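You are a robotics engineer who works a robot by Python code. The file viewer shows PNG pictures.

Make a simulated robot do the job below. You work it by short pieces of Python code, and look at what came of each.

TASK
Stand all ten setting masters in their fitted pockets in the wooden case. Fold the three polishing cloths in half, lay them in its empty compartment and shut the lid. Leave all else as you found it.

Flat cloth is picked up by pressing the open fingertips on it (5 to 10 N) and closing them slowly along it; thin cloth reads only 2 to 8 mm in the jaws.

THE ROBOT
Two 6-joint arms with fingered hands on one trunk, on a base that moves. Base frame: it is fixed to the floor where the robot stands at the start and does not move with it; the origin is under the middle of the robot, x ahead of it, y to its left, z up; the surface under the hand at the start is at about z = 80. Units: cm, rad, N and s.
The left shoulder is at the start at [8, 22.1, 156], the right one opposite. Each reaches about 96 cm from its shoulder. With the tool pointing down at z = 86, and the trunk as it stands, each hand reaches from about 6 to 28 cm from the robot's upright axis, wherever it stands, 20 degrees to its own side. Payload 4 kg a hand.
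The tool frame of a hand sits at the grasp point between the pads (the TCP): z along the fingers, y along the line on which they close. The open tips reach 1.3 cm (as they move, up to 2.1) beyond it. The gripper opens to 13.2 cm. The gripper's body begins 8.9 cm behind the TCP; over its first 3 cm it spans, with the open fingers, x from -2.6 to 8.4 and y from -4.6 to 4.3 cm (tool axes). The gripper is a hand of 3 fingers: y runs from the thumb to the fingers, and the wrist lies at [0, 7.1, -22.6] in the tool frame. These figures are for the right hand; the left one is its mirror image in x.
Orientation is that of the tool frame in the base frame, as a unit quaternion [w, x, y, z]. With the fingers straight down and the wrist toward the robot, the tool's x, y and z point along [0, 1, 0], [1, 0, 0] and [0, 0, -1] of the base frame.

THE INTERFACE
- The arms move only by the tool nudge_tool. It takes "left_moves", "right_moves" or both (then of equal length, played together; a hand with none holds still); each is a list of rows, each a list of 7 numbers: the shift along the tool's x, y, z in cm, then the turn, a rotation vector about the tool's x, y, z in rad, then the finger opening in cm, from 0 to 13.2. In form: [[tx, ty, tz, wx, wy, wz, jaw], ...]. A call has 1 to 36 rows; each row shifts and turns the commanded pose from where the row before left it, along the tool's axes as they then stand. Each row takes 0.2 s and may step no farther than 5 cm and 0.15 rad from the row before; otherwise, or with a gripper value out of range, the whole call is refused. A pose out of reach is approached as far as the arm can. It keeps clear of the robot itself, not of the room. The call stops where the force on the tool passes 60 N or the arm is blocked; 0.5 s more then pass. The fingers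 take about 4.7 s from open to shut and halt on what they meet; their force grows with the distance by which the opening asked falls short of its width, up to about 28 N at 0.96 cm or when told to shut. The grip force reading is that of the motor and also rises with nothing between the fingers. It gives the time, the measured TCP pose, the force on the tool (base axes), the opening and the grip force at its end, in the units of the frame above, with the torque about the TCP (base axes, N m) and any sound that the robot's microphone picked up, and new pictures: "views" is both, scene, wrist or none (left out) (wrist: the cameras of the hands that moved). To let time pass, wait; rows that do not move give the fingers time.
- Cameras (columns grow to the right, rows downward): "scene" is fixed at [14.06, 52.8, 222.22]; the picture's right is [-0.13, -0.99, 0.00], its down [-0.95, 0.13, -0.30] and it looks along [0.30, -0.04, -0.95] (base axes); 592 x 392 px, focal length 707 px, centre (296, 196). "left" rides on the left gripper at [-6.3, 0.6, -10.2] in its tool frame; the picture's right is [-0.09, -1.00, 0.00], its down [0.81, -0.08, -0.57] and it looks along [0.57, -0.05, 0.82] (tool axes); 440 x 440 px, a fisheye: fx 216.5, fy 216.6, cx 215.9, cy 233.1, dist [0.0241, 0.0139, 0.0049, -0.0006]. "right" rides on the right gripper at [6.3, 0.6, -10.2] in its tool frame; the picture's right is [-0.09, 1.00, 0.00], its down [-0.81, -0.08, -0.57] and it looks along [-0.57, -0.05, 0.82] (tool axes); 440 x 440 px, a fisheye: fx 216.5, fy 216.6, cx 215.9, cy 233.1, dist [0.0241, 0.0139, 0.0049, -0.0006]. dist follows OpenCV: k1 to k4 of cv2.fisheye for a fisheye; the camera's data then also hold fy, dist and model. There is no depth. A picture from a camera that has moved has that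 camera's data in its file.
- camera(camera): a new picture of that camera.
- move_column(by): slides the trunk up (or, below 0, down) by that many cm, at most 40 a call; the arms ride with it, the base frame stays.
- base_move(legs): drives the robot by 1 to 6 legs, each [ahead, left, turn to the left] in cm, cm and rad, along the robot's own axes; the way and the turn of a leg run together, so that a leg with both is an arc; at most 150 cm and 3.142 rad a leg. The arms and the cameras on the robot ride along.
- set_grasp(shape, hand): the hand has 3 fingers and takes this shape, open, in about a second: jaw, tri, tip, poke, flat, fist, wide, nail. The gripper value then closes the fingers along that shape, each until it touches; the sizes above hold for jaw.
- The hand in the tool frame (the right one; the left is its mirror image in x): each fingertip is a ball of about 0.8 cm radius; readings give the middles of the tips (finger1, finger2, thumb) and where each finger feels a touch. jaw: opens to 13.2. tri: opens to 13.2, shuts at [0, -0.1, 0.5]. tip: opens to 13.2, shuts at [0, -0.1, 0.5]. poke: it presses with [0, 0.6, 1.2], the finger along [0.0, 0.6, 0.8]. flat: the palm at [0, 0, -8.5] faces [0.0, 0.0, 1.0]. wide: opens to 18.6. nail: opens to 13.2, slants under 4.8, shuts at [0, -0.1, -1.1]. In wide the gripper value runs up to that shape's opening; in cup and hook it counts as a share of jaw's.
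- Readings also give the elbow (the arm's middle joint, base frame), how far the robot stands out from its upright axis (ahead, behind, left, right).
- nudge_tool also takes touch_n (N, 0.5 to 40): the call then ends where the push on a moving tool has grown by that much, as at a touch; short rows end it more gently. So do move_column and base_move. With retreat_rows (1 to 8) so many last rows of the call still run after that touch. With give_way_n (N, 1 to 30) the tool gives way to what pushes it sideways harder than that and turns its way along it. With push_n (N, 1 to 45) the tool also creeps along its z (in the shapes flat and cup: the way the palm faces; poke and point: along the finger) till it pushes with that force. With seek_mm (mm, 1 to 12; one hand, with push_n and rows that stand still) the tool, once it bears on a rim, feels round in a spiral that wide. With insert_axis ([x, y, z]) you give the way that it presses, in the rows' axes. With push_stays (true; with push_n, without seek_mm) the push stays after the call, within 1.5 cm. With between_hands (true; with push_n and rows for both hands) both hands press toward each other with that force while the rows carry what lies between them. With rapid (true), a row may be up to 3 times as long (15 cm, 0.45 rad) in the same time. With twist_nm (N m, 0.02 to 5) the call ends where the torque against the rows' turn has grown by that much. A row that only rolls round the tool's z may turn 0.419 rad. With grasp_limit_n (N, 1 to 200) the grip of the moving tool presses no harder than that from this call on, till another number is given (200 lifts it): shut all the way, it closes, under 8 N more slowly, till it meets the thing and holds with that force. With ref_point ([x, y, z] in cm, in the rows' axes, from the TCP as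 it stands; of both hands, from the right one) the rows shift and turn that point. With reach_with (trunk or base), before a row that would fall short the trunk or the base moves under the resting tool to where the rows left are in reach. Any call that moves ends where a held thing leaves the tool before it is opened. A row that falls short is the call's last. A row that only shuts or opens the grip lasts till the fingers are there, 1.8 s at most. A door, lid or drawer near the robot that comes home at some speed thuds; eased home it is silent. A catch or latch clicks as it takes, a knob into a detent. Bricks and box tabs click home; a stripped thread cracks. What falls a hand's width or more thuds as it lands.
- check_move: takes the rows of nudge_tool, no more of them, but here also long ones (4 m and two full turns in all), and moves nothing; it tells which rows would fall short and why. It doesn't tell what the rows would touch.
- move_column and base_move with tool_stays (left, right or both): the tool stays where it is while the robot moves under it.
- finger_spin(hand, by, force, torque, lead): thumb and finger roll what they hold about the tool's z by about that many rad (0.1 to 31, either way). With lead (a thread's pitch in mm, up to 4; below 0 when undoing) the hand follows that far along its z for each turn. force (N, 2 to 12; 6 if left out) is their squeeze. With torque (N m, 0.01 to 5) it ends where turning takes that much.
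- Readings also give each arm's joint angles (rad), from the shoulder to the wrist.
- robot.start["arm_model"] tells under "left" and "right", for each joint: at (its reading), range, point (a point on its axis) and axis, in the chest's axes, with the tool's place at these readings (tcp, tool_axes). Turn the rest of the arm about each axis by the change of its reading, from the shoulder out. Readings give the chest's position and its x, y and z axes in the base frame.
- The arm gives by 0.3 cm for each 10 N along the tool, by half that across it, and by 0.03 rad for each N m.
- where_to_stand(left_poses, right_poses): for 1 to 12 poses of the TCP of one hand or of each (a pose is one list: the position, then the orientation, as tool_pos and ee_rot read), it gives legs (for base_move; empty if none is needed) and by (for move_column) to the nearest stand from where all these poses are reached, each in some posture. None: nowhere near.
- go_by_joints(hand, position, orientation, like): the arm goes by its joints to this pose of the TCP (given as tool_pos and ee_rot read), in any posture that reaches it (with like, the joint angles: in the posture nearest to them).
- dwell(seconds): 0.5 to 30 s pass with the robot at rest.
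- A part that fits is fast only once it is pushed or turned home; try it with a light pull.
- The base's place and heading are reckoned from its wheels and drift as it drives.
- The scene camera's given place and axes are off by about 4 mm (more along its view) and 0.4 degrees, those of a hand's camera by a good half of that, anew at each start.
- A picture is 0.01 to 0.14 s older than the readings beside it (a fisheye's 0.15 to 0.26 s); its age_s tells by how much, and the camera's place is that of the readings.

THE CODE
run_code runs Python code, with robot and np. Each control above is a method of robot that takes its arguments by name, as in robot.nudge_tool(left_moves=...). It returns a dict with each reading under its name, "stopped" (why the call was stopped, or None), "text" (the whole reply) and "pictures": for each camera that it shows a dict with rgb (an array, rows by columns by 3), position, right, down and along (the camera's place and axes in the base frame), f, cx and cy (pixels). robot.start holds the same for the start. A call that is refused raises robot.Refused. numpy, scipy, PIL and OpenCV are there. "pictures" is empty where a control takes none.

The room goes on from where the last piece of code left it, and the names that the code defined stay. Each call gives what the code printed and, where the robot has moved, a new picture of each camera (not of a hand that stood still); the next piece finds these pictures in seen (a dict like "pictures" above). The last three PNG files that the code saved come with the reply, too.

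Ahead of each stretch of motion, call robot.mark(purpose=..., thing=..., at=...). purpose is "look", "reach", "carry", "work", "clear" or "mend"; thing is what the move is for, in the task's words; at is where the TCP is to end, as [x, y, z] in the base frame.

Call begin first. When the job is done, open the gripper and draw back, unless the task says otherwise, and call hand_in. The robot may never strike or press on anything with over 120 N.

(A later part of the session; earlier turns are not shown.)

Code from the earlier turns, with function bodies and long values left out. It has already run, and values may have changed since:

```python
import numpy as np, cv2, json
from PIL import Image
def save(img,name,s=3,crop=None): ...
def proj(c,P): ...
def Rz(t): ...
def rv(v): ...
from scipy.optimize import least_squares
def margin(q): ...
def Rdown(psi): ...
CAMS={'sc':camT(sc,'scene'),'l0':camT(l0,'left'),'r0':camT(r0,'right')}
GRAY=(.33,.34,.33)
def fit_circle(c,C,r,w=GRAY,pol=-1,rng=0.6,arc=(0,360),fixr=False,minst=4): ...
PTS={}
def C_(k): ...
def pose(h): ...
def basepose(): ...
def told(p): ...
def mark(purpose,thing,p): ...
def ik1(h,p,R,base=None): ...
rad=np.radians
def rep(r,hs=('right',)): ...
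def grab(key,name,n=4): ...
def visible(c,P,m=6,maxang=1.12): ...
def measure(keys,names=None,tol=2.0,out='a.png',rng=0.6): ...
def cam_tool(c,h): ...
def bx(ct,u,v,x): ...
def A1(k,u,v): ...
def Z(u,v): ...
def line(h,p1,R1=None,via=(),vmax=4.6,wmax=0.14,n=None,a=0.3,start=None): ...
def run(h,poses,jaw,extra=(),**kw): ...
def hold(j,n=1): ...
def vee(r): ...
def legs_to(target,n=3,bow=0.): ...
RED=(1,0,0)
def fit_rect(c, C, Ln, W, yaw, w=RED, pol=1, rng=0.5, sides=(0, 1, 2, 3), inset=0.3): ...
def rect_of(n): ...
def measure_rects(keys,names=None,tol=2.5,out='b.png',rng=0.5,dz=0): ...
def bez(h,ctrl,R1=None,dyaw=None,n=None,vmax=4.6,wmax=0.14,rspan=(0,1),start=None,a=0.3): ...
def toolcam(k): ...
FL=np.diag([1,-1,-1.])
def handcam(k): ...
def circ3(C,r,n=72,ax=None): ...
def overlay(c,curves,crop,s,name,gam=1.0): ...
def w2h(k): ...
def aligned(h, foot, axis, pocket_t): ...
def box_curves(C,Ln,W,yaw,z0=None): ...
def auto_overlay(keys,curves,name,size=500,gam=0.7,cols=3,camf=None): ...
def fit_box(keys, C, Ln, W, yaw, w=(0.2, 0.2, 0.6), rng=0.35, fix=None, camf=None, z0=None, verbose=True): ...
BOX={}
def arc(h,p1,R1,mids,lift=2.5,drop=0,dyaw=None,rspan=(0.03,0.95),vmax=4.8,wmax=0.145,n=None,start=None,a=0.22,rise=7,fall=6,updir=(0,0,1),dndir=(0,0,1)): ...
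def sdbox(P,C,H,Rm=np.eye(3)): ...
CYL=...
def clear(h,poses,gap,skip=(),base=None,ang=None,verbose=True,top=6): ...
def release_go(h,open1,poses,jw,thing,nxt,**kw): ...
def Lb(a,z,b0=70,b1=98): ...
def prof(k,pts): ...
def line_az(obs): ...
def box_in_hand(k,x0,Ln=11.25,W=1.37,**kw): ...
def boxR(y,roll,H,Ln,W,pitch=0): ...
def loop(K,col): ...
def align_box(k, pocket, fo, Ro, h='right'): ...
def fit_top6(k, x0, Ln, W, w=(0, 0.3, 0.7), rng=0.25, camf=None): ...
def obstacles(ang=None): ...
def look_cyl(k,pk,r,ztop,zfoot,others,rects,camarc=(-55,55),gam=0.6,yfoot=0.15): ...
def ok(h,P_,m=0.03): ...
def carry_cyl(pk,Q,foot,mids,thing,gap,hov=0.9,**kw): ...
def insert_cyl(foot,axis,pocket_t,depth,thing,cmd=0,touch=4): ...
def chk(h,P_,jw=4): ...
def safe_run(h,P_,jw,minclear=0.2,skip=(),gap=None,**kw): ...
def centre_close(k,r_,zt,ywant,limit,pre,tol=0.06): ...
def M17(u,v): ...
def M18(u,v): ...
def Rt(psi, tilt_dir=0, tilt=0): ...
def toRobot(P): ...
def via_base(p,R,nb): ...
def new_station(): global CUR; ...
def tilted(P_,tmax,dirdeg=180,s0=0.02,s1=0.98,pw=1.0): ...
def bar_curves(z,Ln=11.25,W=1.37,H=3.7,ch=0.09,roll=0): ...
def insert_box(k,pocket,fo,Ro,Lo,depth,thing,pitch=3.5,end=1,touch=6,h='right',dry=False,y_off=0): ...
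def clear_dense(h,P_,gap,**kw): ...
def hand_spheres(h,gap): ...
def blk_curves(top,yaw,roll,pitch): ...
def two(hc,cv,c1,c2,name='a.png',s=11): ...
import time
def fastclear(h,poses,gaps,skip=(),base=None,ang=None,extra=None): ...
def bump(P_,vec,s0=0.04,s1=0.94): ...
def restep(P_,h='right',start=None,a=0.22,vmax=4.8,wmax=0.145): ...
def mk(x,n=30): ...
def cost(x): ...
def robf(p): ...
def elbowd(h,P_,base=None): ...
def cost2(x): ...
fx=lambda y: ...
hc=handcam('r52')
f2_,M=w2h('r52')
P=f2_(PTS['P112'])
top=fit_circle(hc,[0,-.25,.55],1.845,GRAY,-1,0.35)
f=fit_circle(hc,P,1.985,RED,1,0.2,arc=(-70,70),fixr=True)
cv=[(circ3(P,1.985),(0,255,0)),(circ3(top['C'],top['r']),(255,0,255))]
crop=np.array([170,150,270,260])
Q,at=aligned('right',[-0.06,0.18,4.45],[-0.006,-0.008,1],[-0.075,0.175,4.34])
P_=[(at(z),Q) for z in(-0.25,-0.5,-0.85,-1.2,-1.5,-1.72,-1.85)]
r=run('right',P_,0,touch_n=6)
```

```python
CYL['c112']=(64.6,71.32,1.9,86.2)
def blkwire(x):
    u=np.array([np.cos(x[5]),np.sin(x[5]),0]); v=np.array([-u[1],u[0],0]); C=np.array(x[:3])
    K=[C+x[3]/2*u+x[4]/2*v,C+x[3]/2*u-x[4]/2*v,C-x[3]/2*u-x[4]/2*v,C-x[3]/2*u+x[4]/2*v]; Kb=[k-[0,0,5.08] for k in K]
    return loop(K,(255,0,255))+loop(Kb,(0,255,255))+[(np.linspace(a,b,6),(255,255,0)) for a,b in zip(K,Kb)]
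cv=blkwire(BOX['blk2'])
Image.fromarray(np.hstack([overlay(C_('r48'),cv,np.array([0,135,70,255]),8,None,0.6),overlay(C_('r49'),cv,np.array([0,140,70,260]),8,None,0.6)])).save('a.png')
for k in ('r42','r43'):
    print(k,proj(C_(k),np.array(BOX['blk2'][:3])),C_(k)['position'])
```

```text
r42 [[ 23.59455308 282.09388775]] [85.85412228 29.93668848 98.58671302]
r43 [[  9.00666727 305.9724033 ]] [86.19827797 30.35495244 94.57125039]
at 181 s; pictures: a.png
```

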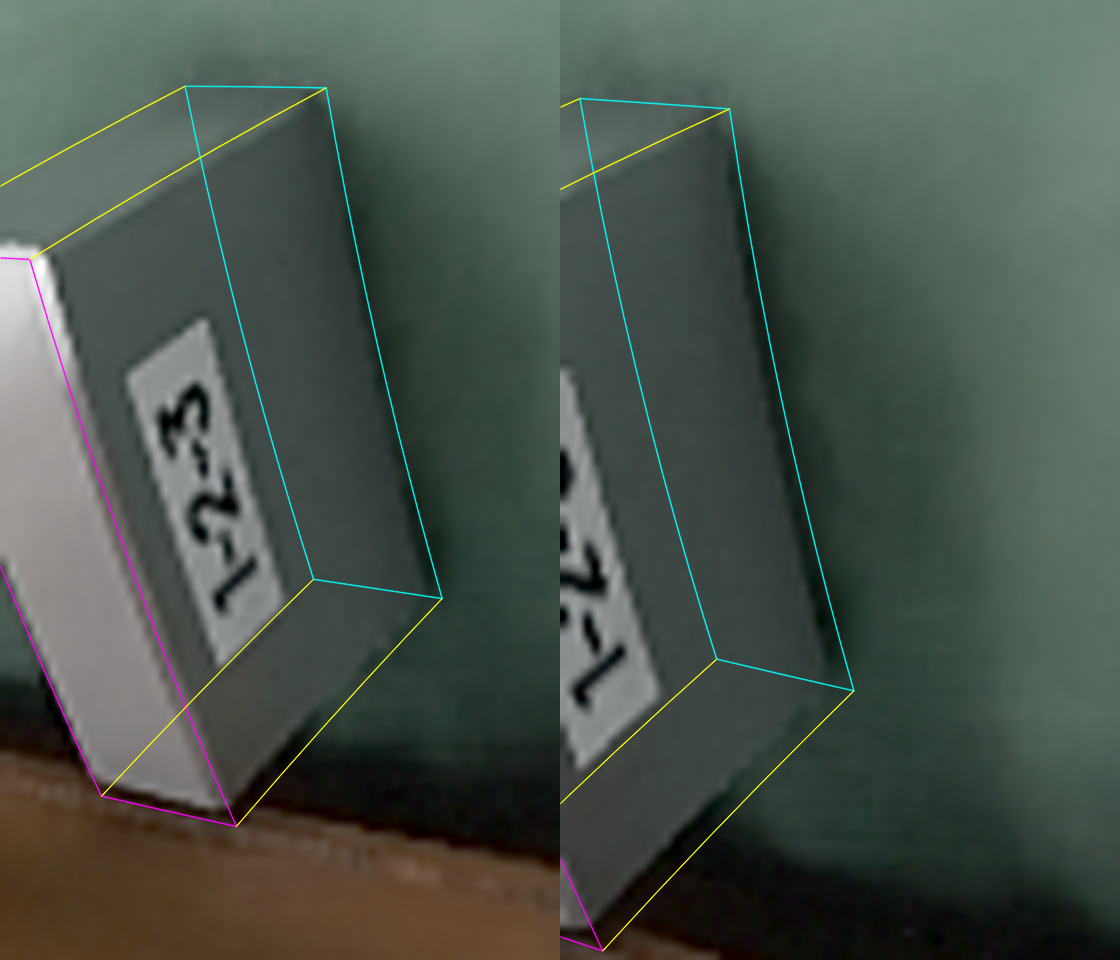

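```python
cm=C_('r48'); obs=[((1,-1,0),(45,252)),((-1,-1,0),(222,812)),((-1,1,0),(97,783)),((1,-1,-1),(325,90)),((-1,-1,-1),(428,592))]
def rs(x):
    out=[]
    for (sx,sy,sz),(u,v) in obs:
        P=np.array([x[0],x[1],84.98])+Rz(x[2])@[sx*3.78,sy*1.24,sz*5.05]; out+=list(proj(cm,P)[0]-[u/8-.5,135+v/8-.5])
    return out
s=least_squares(rs,[76.2,59,0]); print(s.x[:2],np.degrees(s.x[2]),np.round(s.fun,1))
BOX['blk2']=np.array([s.x[0],s.x[1],85,7.62,2.54,s.x[2]]); bx=BOX['blk2']; yb=np.degrees(bx[5])
for lean in (10,12,14,16,18,20,24):
  for l2 in (0,6):
    Q=rv([rad(l2),0,0]).T@Rt(270+yb,yb,lean) if l2 else Rt(270+yb,yb,lean)
    pg=np.r_[bx[:2],84.3]
    P_=[(pg-Q[:,2]*3.6,Q),(pg,Q)]
    d,m,D=fastclear('right',P_,4,skip=('blk2','table')); print(lean,l2,d.round(2),m.round(2),D.round(1),clear('right',P_,4,skip=('blk2','table'),verbose=False,top=1))
print(rect_of('Pb2'))
```

```text
[76.22087281 58.89785075] -2.1923990788523366 [-1.   0.4  0.3  0.6 -0.7 -0.1  0.9 -0.6  0.4 -0.1]
10 0 [ 0.42 -0.25] [0.62 0.72] [65.7 67.8] [('lidtop', (-0.25, 1, 48))]
10 6 [0.44 0.14] [0.64 0.74] [65.7 67.7] [('lidtop', (0.14, 1, 48))]
12 0 [1.04 0.32] [0.61 0.71] [66.4 68.4] [('lidtop', (0.32, 1, 48))]
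12 6 [1.05 0.66] [0.63 0.73] [66.5 68.3] [('lidtop', (0.66, 1, 48))]
14 0 [1.66 0.65] [0.6  0.69] [67.2 69.1] [('lidtop', (0.65, 1, 49))]
14 6 [1.67 1.18] [0.62 0.72] [67.2 69. ] [('lidtop', (1.18, 1, 49))]
16 0 [2.27 0.99] [0.59 0.69] [68.  69.7] [('lidtop', (0.99, 1, 49))]
16 6 [2.28 1.48] [0.61 0.7 ] [68.  69.6] [('lidtop', (1.48, 1, 49))]
18 0 [2.64 1.42] [0.58 0.61] [68.8 70.4] [('lidtop', (1.42, 1, 49))]
18 6 [2.59 1.86] [0.61 0.62] [68.8 70.3] [('lidtop', (1.86, 1, 49))]
20 0 [2.75 1.95] [0.58 0.51] [69.6 71.1] [('lidtop', (1.95, 1, 49))]
20 6 [2.71 2.08] [0.61 0.53] [69.6 71. ] [('lidtop', (2.08, 1, 12))]
24 0 [2.98 2.11] [ 0.47 -0.5 ] [71.3 75. ] [('lidtop', (2.11, 1, 12))]
24 6 [2.94 2.06] [ 0.48 -0.5 ] [71.2 75. ] [('lidtop', (2.06, 1, 12))]
(array([58.26001242, 91.08139774, 83.09058763]), np.float64(7.77085829453906), np.float64(2.7116921080772913), np.float64(1.5694679002925949))
at 181 s; pictures: none, as the robot has not moved
```

```python
def dec(p,R,near=None):
    u=-R[:,2]; t=np.arccos(np.clip(u[2],-1,1)); v=u[:2]/max(np.linalg.norm(u[:2]),1e-9)*t
    Q=rv([-v[1],v[0],0]).T@R; psi=np.arctan2(Q[1,1],Q[0,1])
    if near is not None: psi+=2*np.pi*np.round((rad(near)-psi)/(2*np.pi))
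    return np.r_[p,psi*KW,v*KW]
KW=30.
def enc(x): return x[:3].copy(),rv([-x[5]/KW,x[4]/KW,0])@Rdown(x[3]/KW)
from scipy.interpolate import BSpline
def bsp(Cp,n,k=3):
    m=len(Cp); k=min(k,m-1); kn=np.r_[[0]*k,np.linspace(0,1,m-k+1),[1]*k]; return BSpline(kn,Cp,k)(np.linspace(0,1,n))
def plan(h,head,tail,mid,gap,want=2.5,w0=0.5,w1=0.5,ramp=0.35,skip=(),extra=None,base=None,ang=None,upax=None,wup=0.,n=48,mm=0.09,nfev=60,Dmax=70.8,verbose=True,wsm=0.6):
    head=np.array(head);tail=np.array(tail); mid=np.array(mid,float); b=base or basepose()
    def path(x,n): return bsp(np.vstack([head,x.reshape(-1,6),tail]),n)
    def res(x):
        X=path(x,n); P_=[enc(y) for y in X]; d,m,D=fastclear(h,P_,gap,skip=skip,extra=extra,base=b,ang=ang); e=elbowd(h,P_,b)
        w=np.minimum(want,np.minimum(w0+ramp*np.linalg.norm(X[:,:3]-X[0,:3],axis=1),w1+ramp*np.linalg.norm(X[:,:3]-X[-1,:3],axis=1)))
        W=np.array([p+R@[0,7.1,-22.6] for p,R in P_]); sh=np.r_[np.array(b[:2])+Rz(b[2])[:2,:2]@[8,22.1 if h=='left' else -22.1],b[3]]
        D=np.where(D>=75,np.maximum(71.5,np.linalg.norm(W-sh,axis=1)),D); m=np.where(m==-0.5,mm,m)
        dX=np.diff(X,axis=0)*np.sqrt(n/90); Cp=np.vstack([head,x.reshape(-1,6),tail])
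        o=[(dX*[1,1,1,.6,.8,.8]).ravel(),wsm*0.3*np.diff(Cp,2,axis=0).ravel(),7*np.maximum(0,w-d),70*np.maximum(0,mm-m),4*np.maximum(0,D-max(Dmax,D[0],D[-1])),2*np.maximum(0,18.8-e)]
        if upax is not None: o.append(wup*np.array([(R@upax)[:2] for _,R in P_]).ravel())
        return np.concatenate(o)
    s=least_squares(res,mid.ravel(),max_nfev=nfev,diff_step=None,x_scale=1.0,jac='2-point',ftol=1e-4)
    P_=[enc(y) for y in path(s.x,240)]
    if verbose: print('cost %.1f'%s.cost,'L %.1f'%sum(np.linalg.norm(a[0]-c[0]) for a,c in zip(P_,P_[1:])))
    return P_,s.x.reshape(-1,6)
def show(h,P_,gap,skip=(),extra=None,base=None,ang=None,upax=None,every=1):
    d,m,D=fastclear(h,P_,gap,skip=skip,extra=extra,base=base,ang=ang); e=elbowd(h,P_,base)
    for i in list(range(0,len(P_)-1,every))+[len(P_)-1]:
        x=dec(*P_[i]); print(i,x[:3].round(1),'psi %.0f lean (%.0f,%.0f)'%tuple(np.degrees(x[3:]/KW)%[360,1e9,1e9]-[0,0,0]) if False else 'psi %.0f lean (%.0f,%.0f)'%(np.degrees(x[3]/KW)%360,*np.degrees(x[4:]/KW)),'d %.1f m %.2f D %.1f e %.1f'%(d[i],m[i],D[i],e[i]),'' if upax is None else 'tilt %.0f'%np.degrees(np.arccos((P_[i][1]@upax)[2])))
    return d,m,D
def X6(a,b,z,psi,tx=0,ty=0): return np.array([a,b,z,rad(psi)*KW,rad(tx)*KW,rad(ty)*KW],float)
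Qg=Rt(270+yb,yb,18); pg=np.r_[bx[:2],84.3]; hv=pg-Qg[:,2]*3.5
p0,R0=pose('right'); x0=dec(p0,R0,236); xh=dec(hv,Qg,270)
head=[x0,x0+[0,0,2.2,0,0,0],x0+[-.6,-.4,4.5,0,0,0]]; tail=[xh+[1.2,0,4,0,0,0],xh]
t0=time.time()
over,mo=plan('right',head,tail,[X6(60,66,97,240,-5),X6(63,62,110,245,-15),X6(76,58,113,255,-15),X6(82,58,100,265,5)],4.0,skip=('c112','blk2'),w0=0.3,w1=1.5); print(time.time()-t0)
P_=restep(over[1:]); show('right',P_,4,skip=('c112','blk2')); print(chk('right',P_) if len(P_)<=36 else len(P_))
```

```text
cost 37.4 L 57.6
14.418996334075928
0 [64.7 71.4 87. ] psi 236 lean (0,1) d 1.3 m 0.22 D 58.2 e 28.7 
1 [64.  71.  89.4] psi 236 lean (-0,0) d 1.6 m 0.20 D 55.8 e 27.6 
2 [61.3 69.7 91.6] psi 238 lean (-3,-1) d 3.6 m 0.20 D 51.9 e 25.0 
3 [60.8 68.1 95.9] psi 242 lean (-4,-2) d 5.1 m 0.31 D 47.5 e 23.5 
4 [ 62.6  67.  100.1] psi 245 lean (-4,-2) d 6.0 m 0.43 D 44.8 e 23.8 
5 [ 65.3  65.9 103.8] psi 248 lean (-2,-3) d 4.4 m 0.51 D 43.6 e 25.7 
6 [ 68.8  64.8 106.7] psi 252 lean (-1,-2) d 2.5 m 0.53 D 44.3 e 29.5 
7 [ 73.   63.6 108.3] psi 256 lean (2,-2) d 3.2 m 0.42 D 47.3 e 34.5 
8 [ 77.4  62.3 107.6] psi 260 lean (6,-2) d 3.2 m 0.35 D 52.6 e 39.4 
9 [ 80.1  61.  104. ] psi 263 lean (10,-1) d 2.5 m 0.35 D 58.1 e 42.7 
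10 [80.3 60.1 99.5] psi 265 lean (13,-1) d 3.2 m 0.39 D 62.1 e 44.1 
11 [79.5 59.4 94.9] psi 267 lean (16,-1) d 3.3 m 0.44 D 65.0 e 44.8 
12 [78.4 59.  91.3] psi 268 lean (17,-1) d 3.1 m 0.50 D 67.0 e 45.4 
13 [77.7 58.9 88.9] psi 268 lean (18,-1) d 2.8 m 0.55 D 68.2 e 45.9 
14 [77.3 58.9 87.6] psi 268 lean (18,-1) d 2.6 m 0.58 D 68.9 e 46.2 
every row is in reach
at 181 s; pictures: scene
```

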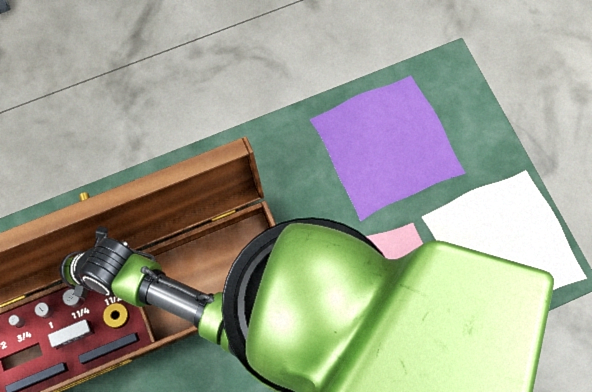

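```python
print({k:(v[0].round(1),v[1].round(1)) for k,v in obstacles().items()})
Rb=Qg.T@Rz(bx[5])   # block axes in tool
cb=Qg.T@(np.r_[bx[:2],85-2.54]-pg)
EXB=np.array([np.r_[cb+Rb@[sx*3.5,sy*1.0,sz*2.25],0.35] for sx in(-1,0,1) for sy in(-1,1) for sz in(-1,1)])
upax=Rb[:,2]
Cp2=rect_of('Pb2')[0]
Qp=Rt(180,270,18); fo=Qg.T@(np.r_[bx[:2],79.92]-pg); pp=Cp2+[0,0,1.0]-Qp@fo; print(pp,ik1('right',pp,Qp)[3],margin(ik1('right',pp,Qp)[0]),ik1('right',pp-[0,0,3],Qp)[3])
xg=dec(pg,Qg,270); xp=dec(pp,Qp,540)
head=[xg,xg+[0.6,0,1.5,0,0,0],xg+[2.5,0,5,0,0,0]]; tail=[xp+[0,0,7,0,0,0],xp+[0,0,3.5,0,0,0],xp]
t0=time.time()
cA,mA=plan('right',head,tail,[X6(83,58,100,270,10),X6(80,59,114,275,0),X6(70,62,116,300,-20),X6(60,70,106,360,-25,-10),X6(57,80,97,430,-15,-20),X6(58,88,95,500,-5,-20)],2.5,skip=('blk2','table'),extra=EXB,upax=upax,wup=1.2,w0=0.2,w1=0.6,want=3,n=64,nfev=40); print(time.time()-t0)
P_=restep(cA[1:],start=(pg,Qg)); show('right',P_,2.5,skip=('blk2',),extra=EXB,upax=upax);
```

```text
{'lidtop': (array([73. , 67.4, 93.9]), array([ 9.5, 31. ,  0.5])), 'lidfront': (array([ 73.4,  67.4, 103. ]), array([ 0.5, 31. ,  1.8])), 'lidback': (array([70.2, 67.4, 85.2]), array([ 0.5, 31. ,  1.8])), 'lidR': (array([71.8, 36.9, 94.2]), array([9.5, 0.5, 1.8])), 'lidL': (array([71.8, 96.8, 94.2]), array([9.5, 0.5, 1.8])), 'front': (array([50. , 67.4, 82.3]), array([ 0.5, 31. ,  2.4])), 'back': (array([67.8, 67.4, 82.3]), array([ 0.5, 31. ,  2.4])), 'wallR': (array([58.9, 36.9, 82.3]), array([9.4, 0.5, 2.4])), 'wallL': (array([58.9, 96.8, 82.3]), array([9.4, 0.5, 2.4])), 'div': (array([58.9, 66.9, 82.3]), array([9. , 0.4, 2.4])), 'insert': (array([58.9, 82.5, 81.5]), array([ 8.5, 15.2,  1.6])), 'table': (array([57. , 40. , 78.9]), array([31., 60.,  1.]))}
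[58.26001242 91.08139774 88.47058763] 64.36422918563714 1.0729032736819812 66.54333522464584
cost 133.3 L 75.3
29.322132349014282
0 [76.6 58.9 85.1] psi 268 lean (18,-1) d 0.6 m 0.65 D 70.1 e 47.0 tilt 0
1 [77.1 59.  86.3] psi 268 lean (18,-1) d 1.0 m 0.63 D 69.6 e 46.8 tilt 0
2 [77.9 59.2 87.8] psi 269 lean (17,-1) d 1.5 m 0.59 D 69.2 e 46.8 tilt 1
3 [79.  59.8 89.5] psi 271 lean (16,-2) d 2.3 m 0.55 D 68.6 e 46.9 tilt 3
4 [80.1 60.8 91.4] psi 274 lean (14,-3) d 3.0 m 0.51 D 68.1 e 47.0 tilt 6
5 [81.2 61.9 93.3] psi 278 lean (12,-5) d 3.7 m 0.47 D 67.5 e 47.1 tilt 9
6 [82.1 63.2 95.3] psi 282 lean (9,-7) d 4.2 m 0.43 D 66.7 e 47.1 tilt 13
7 [82.7 64.7 97.5] psi 287 lean (6,-9) d 4.5 m 0.38 D 65.7 e 46.8 tilt 18
8 [82.9 66.2 99.9] psi 292 lean (3,-11) d 4.4 m 0.34 D 64.4 e 46.3 tilt 23
9 [ 82.7  67.9 102.5] psi 298 lean (-1,-13) d 3.9 m 0.29 D 62.6 e 45.5 tilt 28
10 [ 82.   69.5 105.1] psi 305 lean (-4,-16) d 3.2 m 0.24 D 60.6 e 44.6 tilt 33
11 [ 81.   71.2 107.4] psi 311 lean (-8,-19) d 3.4 m 0.20 D 58.5 e 43.6 tilt 37
12 [ 79.8  72.7 109.3] psi 318 lean (-11,-21) d 3.3 m 0.16 D 56.5 e 42.5 tilt 42
13 [ 78.4  74.2 110.8] psi 325 lean (-14,-24) d 3.0 m 0.14 D 54.6 e 41.3 tilt 46
14 [ 76.8  75.7 111.8] psi 332 lean (-17,-26) d 3.2 m 0.12 D 52.8 e 40.1 tilt 49
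15 [ 75.1  77.1 112.5] psi 339 lean (-19,-28) d 3.6 m 0.11 D 51.3 e 38.9 tilt 52
16 [ 73.5  78.3 112.9] psi 347 lean (-22,-30) d 3.7 m 0.10 D 49.9 e 37.7 tilt 54
17 [ 71.8  79.5 112.9] psi 354 lean (-23,-32) d 3.5 m 0.09 D 48.9 e 36.5 tilt 56
18 [ 70.3  80.6 112.5] psi 2 lean (-25,-33) d 3.2 m 0.09 D 48.2 e 35.5 tilt 56
19 [ 68.9  81.5 112. ] psi 10 lean (-26,-34) d 2.9 m 0.09 D 47.8 e 34.6 tilt 56
20 [ 67.6  82.4 111.3] psi 18 lean (-26,-35) d 2.9 m 0.09 D 47.7 e 33.9 tilt 56
21 [ 66.4  83.1 110.5] psi 26 lean (-27,-35) d 3.1 m 0.09 D 47.8 e 33.3 tilt 54
22 [ 65.4  83.8 109.7] psi 34 lean (-27,-35) d 3.0 m 0.09 D 48.1 e 32.9 tilt 52
23 [ 64.5  84.4 108.8] psi 43 lean (-26,-35) d 3.3 m 0.09 D 48.7 e 32.6 tilt 50
24 [ 63.8  85.  108. ] psi 51 lean (-26,-35) d 3.6 m 0.09 D 49.3 e 32.5 tilt 47
25 [ 63.2  85.4 107.1] psi 59 lean (-25,-34) d 4.1 m 0.09 D 50.1 e 32.4 tilt 44
26 [ 62.7  85.9 106.3] psi 67 lean (-24,-33) d 4.6 m 0.10 D 50.9 e 32.4 tilt 40
27 [ 62.2  86.3 105.5] psi 75 lean (-22,-32) d 5.1 m 0.11 D 51.7 e 32.4 tilt 37
28 [ 61.8  86.7 104.7] psi 83 lean (-21,-31) d 5.8 m 0.13 D 52.6 e 32.4 tilt 33
29 [ 61.5  87.  103.9] psi 92 lean (-20,-30) d 6.2 m 0.16 D 53.4 e 32.4 tilt 29
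30 [ 61.2  87.4 103.2] psi 100 lean (-18,-29) d 6.4 m 0.19 D 54.2 e 32.3 tilt 26
31 [ 60.9  87.8 102.4] psi 108 lean (-17,-28) d 6.7 m 0.23 D 54.9 e 32.3 tilt 22
32 [ 60.6  88.1 101.7] psi 116 lean (-15,-27) d 7.1 m 0.28 D 55.6 e 32.3 tilt 19
33 [ 60.3  88.5 100.9] psi 124 lean (-13,-26) d 7.6 m 0.34 D 56.2 e 32.2 tilt 16
34 [ 60.   88.8 100.2] psi 132 lean (-11,-25) d 7.7 m 0.41 D 56.7 e 32.1 tilt 13
35 [59.7 89.2 99.4] psi 141 lean (-10,-24) d 7.4 m 0.48 D 57.3 e 32.1 tilt 10
36 [59.4 89.5 98.7] psi 148 lean (-8,-22) d 7.2 m 0.55 D 57.7 e 32.1 tilt 7
37 [59.2 89.9 97.9] psi 155 lean (-6,-21) d 7.1 m 0.62 D 58.1 e 32.0 tilt 5
38 [59.  90.2 97.2] psi 162 lean (-5,-21) d 6.7 m 0.69 D 58.6 e 32.1 tilt 4
39 [58.7 90.5 96.4] psi 167 lean (-3,-20) d 6.1 m 0.76 D 59.0 e 32.1 tilt 2
40 [58.6 90.7 95.5] psi 172 lean (-2,-19) d 5.5 m 0.82 D 59.6 e 32.2 tilt 1
41 [58.4 90.9 94.3] psi 177 lean (-1,-18) d 4.6 m 0.89 D 60.3 e 32.3 tilt 1
42 [58.3 91.  92.4] psi 179 lean (-0,-18) d 3.4 m 0.97 D 61.6 e 32.5 tilt 0
43 [58.3 91.1 90.7] psi 180 lean (-0,-18) d 2.2 m 1.01 D 62.8 e 32.7 tilt 0
44 [58.3 91.1 89.4] psi 180 lean (-0,-18) d 1.5 m 1.05 D 63.7 e 33.0 tilt 0
code109:30: RuntimeWarning: invalid value encountered in arccos
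  x=dec(*P_[i]); print(i,x[:3].round(1),'psi %.0f lean (%.0f,%.0f)'%tuple(np.degrees(x[3:]/KW)%[360,1e9,1e9]-[0,0,0]) if False else 'psi %.0f lean (%.0f,%.0f)'%(np.degrees(x[3]/KW)%360,*np.degrees(x[4:]/KW)),'d %.1f m %.2f D %.1f e %.1f'%(d[i],m[i],D[i],e[i]),'' if upax is None else 'tilt %.0f'%np.degrees(np.arccos((P_[i][1]@upax)[2])))
45 [58.3 91.1 88.5] psi 180 lean (-0,-18) d 1.0 m 1.07 D 64.4 e 33.1 tilt nan
at 181 s; pictures: none, as the robot has not moved
```

```python
t0=time.time()
cA,mA=plan('right',head,[xp+[0,0,5.5,0,0,0],xp+[0,0,3,0,0,0],xp],[X6(83,58,100,265,12),X6(80,59,114,260,10),X6(68,63,115,265,5),X6(60,70,102,285,0,0),X6(57,78,94,350,-15,-5),X6(57,84,93,430,-15,-15),X6(58,89,94,505,-5,-20)],2.5,skip=('blk2','table'),extra=EXB,upax=upax,wup=9,w0=0.2,w1=0.6,want=3,n=72,nfev=40,wsm=0.4); print(time.time()-t0)
P_=restep(cA[1:],start=(pg,Qg),a=0.12); show('right',P_,2.5,skip=('blk2',),extra=EXB,upax=upax*0.999999);
```

```text
cost 140.9 L 81.7
39.15477705001831
0 [76.7 58.9 85.3] psi 268 lean (18,-1) d 0.7 m 0.65 D 70.0 e 47.0 tilt 0
1 [77.5 59.2 86.9] psi 268 lean (18,-1) d 1.2 m 0.61 D 69.5 e 47.0 tilt 0
2 [78.7 60.  89.1] psi 269 lean (18,-0) d 2.1 m 0.57 D 69.2 e 47.7 tilt 0
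3 [80.3 61.7 91.6] psi 272 lean (18,1) d 3.2 m 0.53 D 69.3 e 49.2 tilt 0
4 [81.9 64.2 94.5] psi 276 lean (18,2) d 4.2 m 0.49 D 69.8 e 51.4 tilt 0
5 [83.3 67.3 97.8] psi 280 lean (17,3) d 5.0 m 0.46 D 70.4 e 53.7 tilt 0
6 [ 83.9  70.4 101.2] psi 285 lean (17,5) d 5.0 m 0.41 D 70.7 e 55.3 tilt 0
7 [ 83.6  73.5 104.7] psi 290 lean (17,6) d 4.8 m 0.34 D 70.6 e 55.9 tilt 0
8 [ 82.3  76.7 107.9] psi 295 lean (16,8) d 3.3 m 0.27 D 70.2 e 55.9 tilt 0
9 [ 80.1  79.9 110.5] psi 301 lean (15,9) d 3.1 m 0.20 D 69.6 e 55.4 tilt 0
10 [ 77.   83.1 112.1] psi 306 lean (14,11) d 4.1 m 0.15 D 69.1 e 54.6 tilt 0
11 [ 73.5  86.1 112.6] psi 312 lean (13,12) d 4.4 m 0.11 D 68.8 e 53.6 tilt 0
12 [ 69.7  88.7 112. ] psi 320 lean (11,14) d 3.8 m 0.09 D 68.9 e 52.6 tilt 0
13 [ 66.7  90.3 110.2] psi 328 lean (9,15) d 2.9 m 0.09 D 69.4 e 51.8 tilt 1
14 [ 64.5  91.  108. ] psi 336 lean (6,16) d 4.4 m 0.09 D 70.0 e 51.1 tilt 1
15 [ 62.9  91.2 105.7] psi 344 lean (4,16) d 5.3 m 0.09 D 70.5 e 50.5 tilt 2
16 [ 61.7  91.1 103.5] psi 352 lean (1,15) d 5.1 m 0.09 D 70.7 e 49.7 tilt 3
17 [ 60.8  90.8 101.4] psi 360 lean (-2,14) d 5.2 m 0.09 D 70.8 e 48.8 tilt 5
18 [60.1 90.3 99.5] psi 8 lean (-5,13) d 5.8 m 0.09 D 70.8 e 47.9 tilt 6
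19 [59.5 89.9 97.9] psi 15 lean (-8,12) d 6.3 m 0.09 D 70.8 e 47.0 tilt 7
20 [59.1 89.5 96.5] psi 23 lean (-10,10) d 5.8 m 0.09 D 70.8 e 46.2 tilt 7
21 [58.8 89.2 95.4] psi 31 lean (-12,9) d 4.8 m 0.09 D 70.9 e 45.5 tilt 7
22 [58.6 89.  94.5] psi 40 lean (-14,7) d 4.1 m 0.09 D 70.9 e 44.8 tilt 7
23 [58.4 88.9 93.9] psi 48 lean (-15,6) d 3.6 m 0.09 D 70.9 e 44.2 tilt 6
24 [58.3 88.9 93.4] psi 56 lean (-16,5) d 3.5 m 0.09 D 70.8 e 43.6 tilt 6
25 [58.2 88.9 93.1] psi 64 lean (-17,3) d 3.1 m 0.09 D 70.7 e 42.9 tilt 5
26 [58.1 88.9 92.8] psi 72 lean (-17,2) d 2.9 m 0.09 D 70.5 e 42.1 tilt 4
27 [58.1 89.  92.7] psi 81 lean (-17,0) d 2.8 m 0.10 D 70.1 e 41.2 tilt 3
28 [58.1 89.1 92.6] psi 89 lean (-17,-2) d 2.8 m 0.12 D 69.6 e 40.2 tilt 2
29 [58.1 89.2 92.5] psi 97 lean (-17,-3) d 2.7 m 0.14 D 69.1 e 39.2 tilt 2
30 [58.1 89.4 92.5] psi 105 lean (-16,-5) d 2.6 m 0.18 D 68.4 e 38.3 tilt 1
31 [58.1 89.6 92.6] psi 113 lean (-15,-7) d 2.7 m 0.23 D 67.6 e 37.3 tilt 1
32 [58.2 89.7 92.7] psi 121 lean (-14,-8) d 2.9 m 0.28 D 66.8 e 36.4 tilt 2
33 [58.2 89.9 92.8] psi 130 lean (-13,-10) d 3.3 m 0.35 D 65.9 e 35.6 tilt 2
34 [58.2 90.1 93. ] psi 138 lean (-11,-12) d 3.3 m 0.43 D 64.9 e 34.8 tilt 2
35 [58.2 90.3 93.1] psi 146 lean (-9,-13) d 3.4 m 0.51 D 64.0 e 34.2 tilt 2
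36 [58.2 90.5 93.2] psi 154 lean (-7,-14) d 3.5 m 0.60 D 63.1 e 33.6 tilt 2
37 [58.2 90.7 93.3] psi 162 lean (-5,-15) d 3.7 m 0.71 D 62.4 e 33.1 tilt 2
38 [58.2 90.8 93.2] psi 169 lean (-3,-17) d 3.7 m 0.80 D 61.8 e 32.8 tilt 1
39 [58.3 91.  92.9] psi 175 lean (-1,-17) d 3.6 m 0.89 D 61.6 e 32.6 tilt 1
40 [58.3 91.1 91.4] psi 179 lean (-0,-18) d 2.8 m 0.99 D 62.3 e 32.6 tilt 0
41 [58.3 91.1 89.6] psi 180 lean (-0,-18) d 1.6 m 1.04 D 63.6 e 32.9 tilt 0
42 [58.3 91.1 88.5] psi 180 lean (-0,-18) d 1.0 m 1.07 D 64.4 e 33.1 tilt 0
at 181 s; pictures: none, as the robot has not moved
```

```python
BOX['knob']=np.array([75.9,66.9,102.2,2.4,1.8,0])
p0,R0=pose('right'); x0=dec(p0,R0,236); xh=dec(hv,Qg,270)
head=[x0,x0+[0,0,2.2,0,0,0],x0+[-.6,-.4,4.5,0,0,0]]; tail=[xh+[1.3,0,4,0,0,0],xh]
over,mo=plan('right',head,tail,mo,4.0,skip=('c112','blk2'),w0=0.3,w1=2.2,want=3.8,n=64)
P_=restep(over[1:],a=0.3,vmax=4.5); d,m,D=show('right',P_,4,skip=('blk2',)); t=chk('right',P_); print(t)
o=clear('right',[(p0,R0),(p0+[0,0,1],R0)],3.75)
if t.startswith('every') and d[2:].min()>2.2 and min(v[0] for k,v in o if k!='c112')>0.3:
    jw=np.r_[[3.75]*3,[4.1]*40][:len(P_)]
    release_go('right',3.75,P_,jw,'1 1/2 setting master','second 1-2-3 block'); grab('r54','right'); save(CAMS['r54']['rgb'],'a.png',2)
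```

```text
cost 47.4 L 63.6
0 [64.7 71.4 86.7] psi 236 lean (0,1) d 0.2 m 0.22 D 58.5 e 28.8 
1 [64.5 71.2 88.4] psi 236 lean (0,1) d 1.0 m 0.21 D 57.0 e 28.3 
2 [63.1 70.6 90.1] psi 236 lean (-0,0) d 1.9 m 0.19 D 54.6 e 26.8 
3 [60.9 69.4 91.8] psi 237 lean (-1,-1) d 3.7 m 0.20 D 51.7 e 24.9 
4 [59.6 67.8 94.8] psi 239 lean (-1,-3) d 5.2 m 0.26 D 48.1 e 23.3 
5 [60.5 66.4 98.8] psi 242 lean (0,-3) d 6.1 m 0.36 D 44.9 e 22.9 
6 [ 62.4  65.  102.6] psi 244 lean (2,-4) d 6.4 m 0.44 D 43.1 e 24.0 
7 [ 65.1  63.7 105.9] psi 247 lean (4,-4) d 4.9 m 0.48 D 42.7 e 26.8 
8 [ 68.6  62.2 108.3] psi 250 lean (6,-4) d 3.8 m 0.41 D 44.3 e 31.0 
9 [ 72.7  60.8 109.4] psi 253 lean (9,-4) d 4.2 m 0.31 D 47.7 e 35.8 
10 [ 76.9  59.3 108.9] psi 255 lean (12,-3) d 4.5 m 0.26 D 52.5 e 40.2 
11 [ 80.4  58.1 106.5] psi 258 lean (14,-3) d 3.8 m 0.27 D 57.7 e 43.8 
12 [ 82.4  57.4 102.6] psi 261 lean (16,-2) d 4.7 m 0.32 D 62.3 e 46.3 
13 [82.  57.6 98.3] psi 264 lean (17,-2) d 5.1 m 0.38 D 65.0 e 47.0 
14 [80.7 58.  94.9] psi 266 lean (18,-1) d 4.5 m 0.43 D 66.3 e 46.6 
15 [79.3 58.5 92.2] psi 267 lean (18,-1) d 3.6 m 0.48 D 67.2 e 46.2 
16 [78.3 58.7 90.1] psi 267 lean (18,-1) d 3.2 m 0.53 D 67.9 e 46.0 
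17 [77.6 58.8 88.6] psi 268 lean (18,-1) d 2.8 m 0.56 D 68.4 e 46.0 
18 [77.3 58.9 87.6] psi 268 lean (18,-1) d 2.6 m 0.58 D 68.9 e 46.2 
every row is in reach
n 2 clear [('c112', (0.03, 1, 12)), ('back', (0.35, 0, 24)), ('div', (0.5, 0, 0)), ('lidtop', (1.13, 0, 41)), ('lidback', (1.17, 0, 26)), ('insert', (1.3, 0, 24))] | margin (np.float64(0.22), np.float64(59.3), np.float64(0.04))
at 181 s; pictures: scene
```

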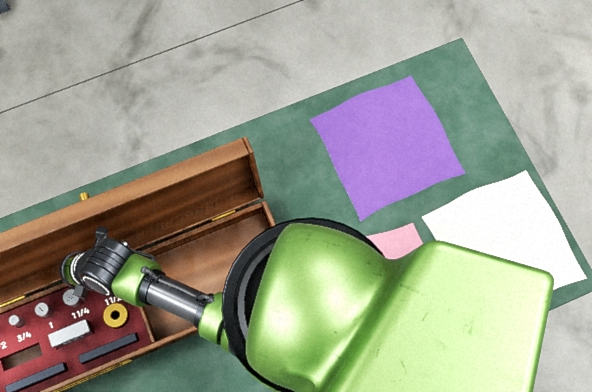

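```python
P_[0]=(np.r_[p0[:2],P_[0][0][2]],P_[0][1]); P_[1]=(np.r_[p0[:2]-[0.1,0.05],P_[1][0][2]],P_[1][1])
jw=np.r_[[3.8]*3,[4.1]*40][:len(P_)]
release_go('right',3.8,P_,jw,'1 1/2 setting master','second 1-2-3 block'); grab('r54','right'); save(CAMS['r54']['rgb'],'a.png',2)
```

```text
t 182.1 stopped: None
 right p [64.8  71.42 85.76] yaw 235.9 z-axis [-0.001 -0.013 -1.   ] F [ 0.4 -0.2  0.6] T [0.01 0.06 0.01] gap 3.6 grip 0.1 
 left_mean force: [-0.91, 0.51, -0.28] | right_mean force: [0.09, -0.37, -0.72] | right_fingertips: [[1.17, 2.72, 0.54], [-1.2, 2.62, 0.55], [0.01, -2.74, 0.43]] | right joints allow a turn about the tool's z of: [0.0, -5.934] | base [ 12.317  50.436   0.871 155.97 ]
t 186.4 stopped: None
 right p [77.35 58.83 87.57] yaw 267.8 z-axis [-0.307  0.019 -0.952] F [0.6 1.5 1. ] T [-0.28  0.03  0.08] gap 3.98 grip 0.0 
 right_fingertips: [[1.16, 2.78, 0.46], [-1.2, 2.79, 0.59], [-0.1, -2.94, 0.48]] | right joints allow a turn about the tool's z of: [1.047, -0.524] | base [ 12.317  50.436   0.871 155.97 ]
at 186 s; pictures: scene, right, a.png
```

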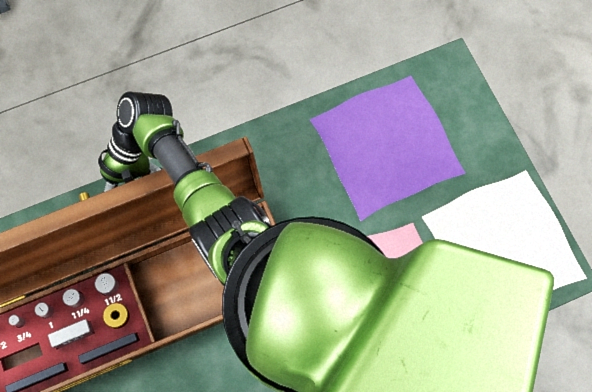

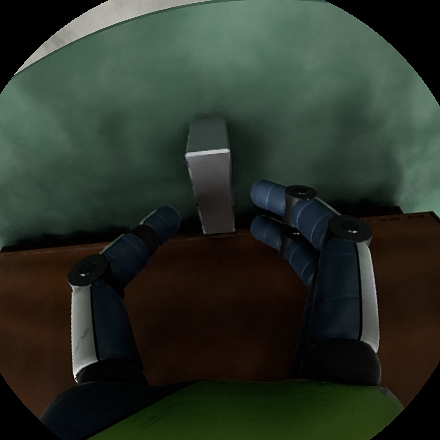

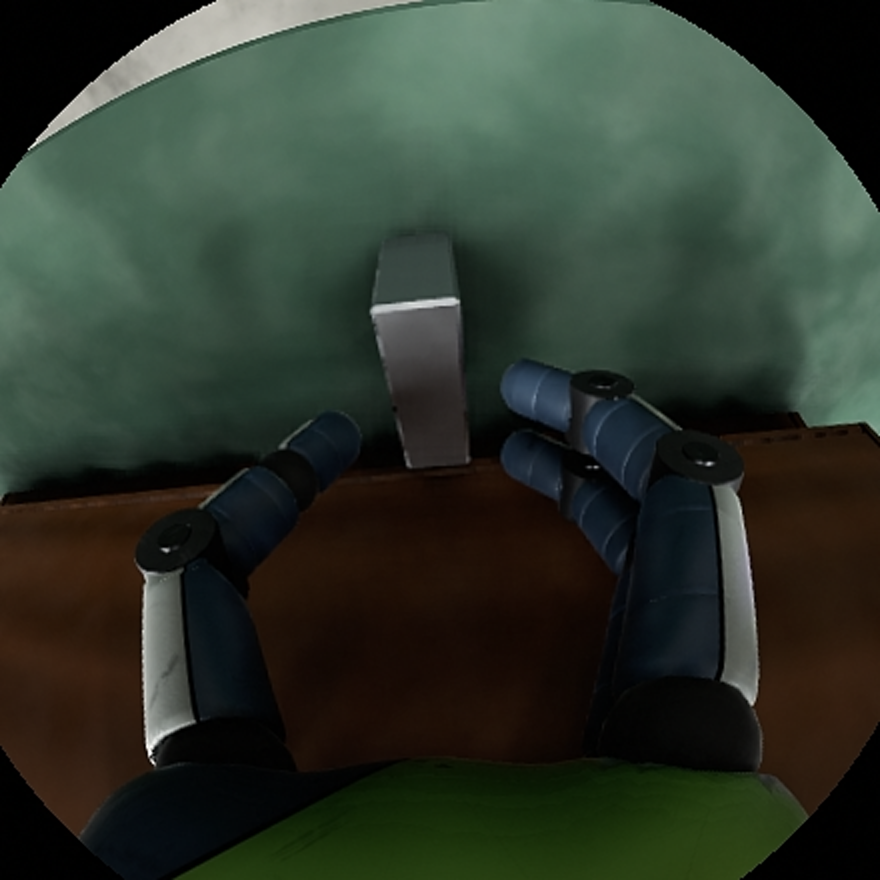

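```python
xb=fit_box(['r54'],[bx[0],bx[1],84.9],7.55,2.5,bx[5],w=(0.3,0,0.7),rng=0.3,fix={2:84.9})
xb2=fit_box(['r54'],xb[:3],7.58,2.5,xb[5],w=(0.3,0,0.7),rng=0.2,fix={3:7.58})
cv=blkwire(np.r_[xb[:2],84.9,7.62,2.54,xb[5]]); crop=np.array([175,105,255,245])
Image.fromarray(np.hstack([overlay(C_('r54'),cv,crop,7,None,0.6),overlay(C_('r54'),[],crop,7,None,0.6)])).save('a.png')
```

```text
box [76.45 58.95 84.9   7.51  2.5 ] yaw -1.69 n 47 mad px 0.19
box [76.35 58.96 84.8   7.58  2.52] yaw -1.69 n 47 mad px 0.19
at 186 s; pictures: a.png
```

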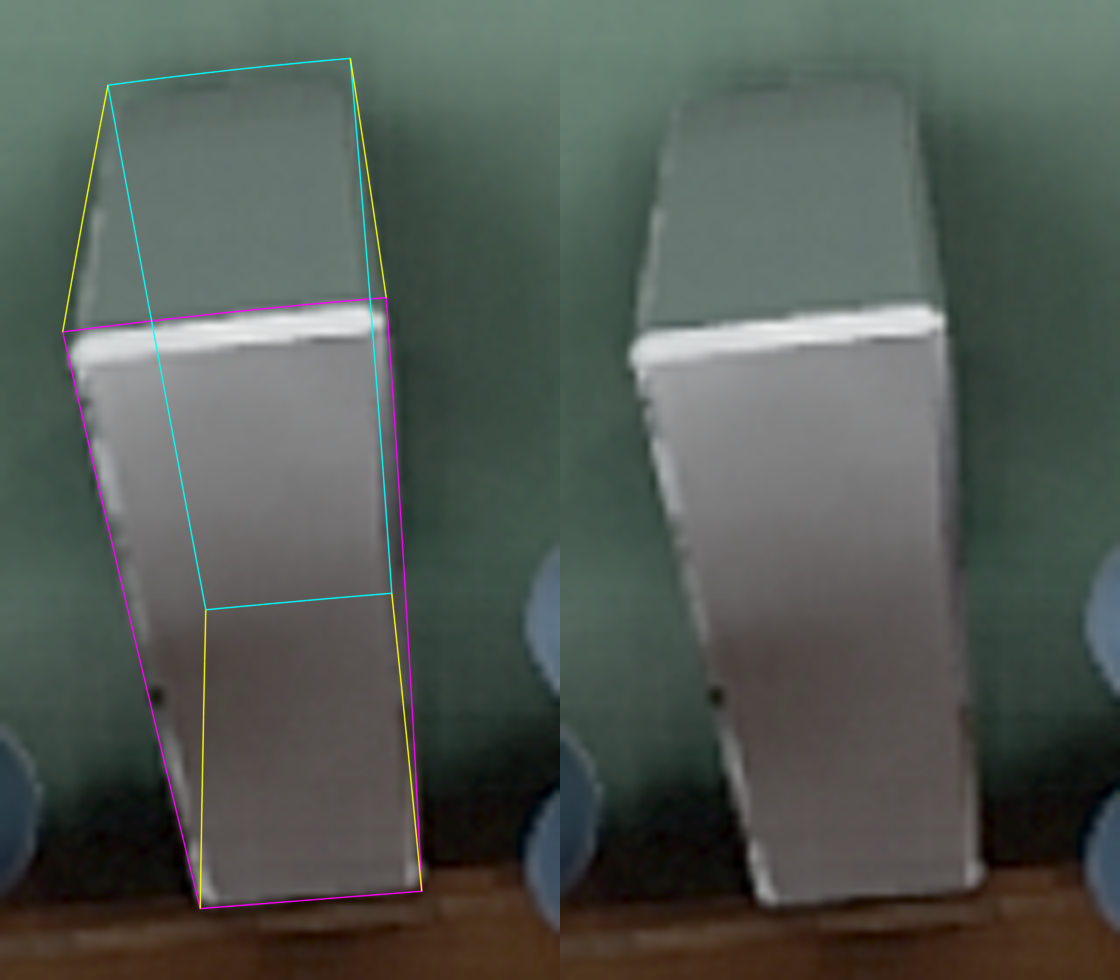

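```python
bx=np.array([76.4,58.955,84.95,7.62,2.54,rad(-1.69)]); BOX['blk2']=bx; yb=-1.69
Qg=Rt(270+yb,yb,18); pg=np.r_[bx[:2],84.3]+[0.15,0,0]-Qg[:,1]*(-0.03)
p0,R0=pose('right')
P_=[(pg-Qg[:,2]*s,Qg) for s in(2.9,2.0,1.0,0.3,0)]; jw=[3.9,3.9,3.6,3.3,3.2]
clear('right',P_,jw); t=chk('right',P_); print(t)
if t.startswith('every'):
    mark('reach','second 1-2-3 block',pg); run('right',P_,jw,touch_n=6); print(pg)
    grab('r55','right'); xb=fit_box(['r55'],[bx[0],bx[1],84.85],7.55,2.5,bx[5],w=(0.3,0,0.7),rng=0.25,fix={3:7.56})
    p,R=pose('right'); print('in tool',R.T@(xb[:3]-[0,0,1]-p))
    cv=blkwire(np.r_[xb[:3],7.62,2.54,xb[5]]); crop=np.array([150,105,290,285])
    overlay(C_('r55'),cv,crop,5,'a.png',0.6)
```

```text
n 5 clear [('blk2', (0.28, 4, 24)), ('lidtop', (1.75, 4, 49)), ('lidfront', (1.75, 4, 49)), ('lidback', (2.5, 4, 12)), ('table', (2.73, 4, 0)), ('knob', (3.72, 1, 36))] | margin (np.float64(0.57), np.float64(70.7), np.float64(0.05))
every row is in reach
t 188.5 stopped: None
 right p [76.62 58.92 84.29] yaw 268.4 z-axis [-0.305  0.005 -0.952] F [0.5 1.3 1.4] T [-0.25 -0.    0.07] gap 3.25 grip 0.0 
 right_fingertips: [[1.19, 2.47, 0.5], [-1.15, 2.42, 0.46], [-0.04, -2.46, 0.35]] | right joints allow a turn about the tool's z of: [1.047, -0.175] | base [ 12.317  50.436   0.871 155.97 ]
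[76.54911525 58.92501305 84.3       ]
box [76.45 58.93 84.99  7.56  2.5 ] yaw -1.57 n 48 mad px 0.18
in tool [-0.07475852 -0.00341347  0.33623726]
at 188 s; pictures: scene, right, a.png
```

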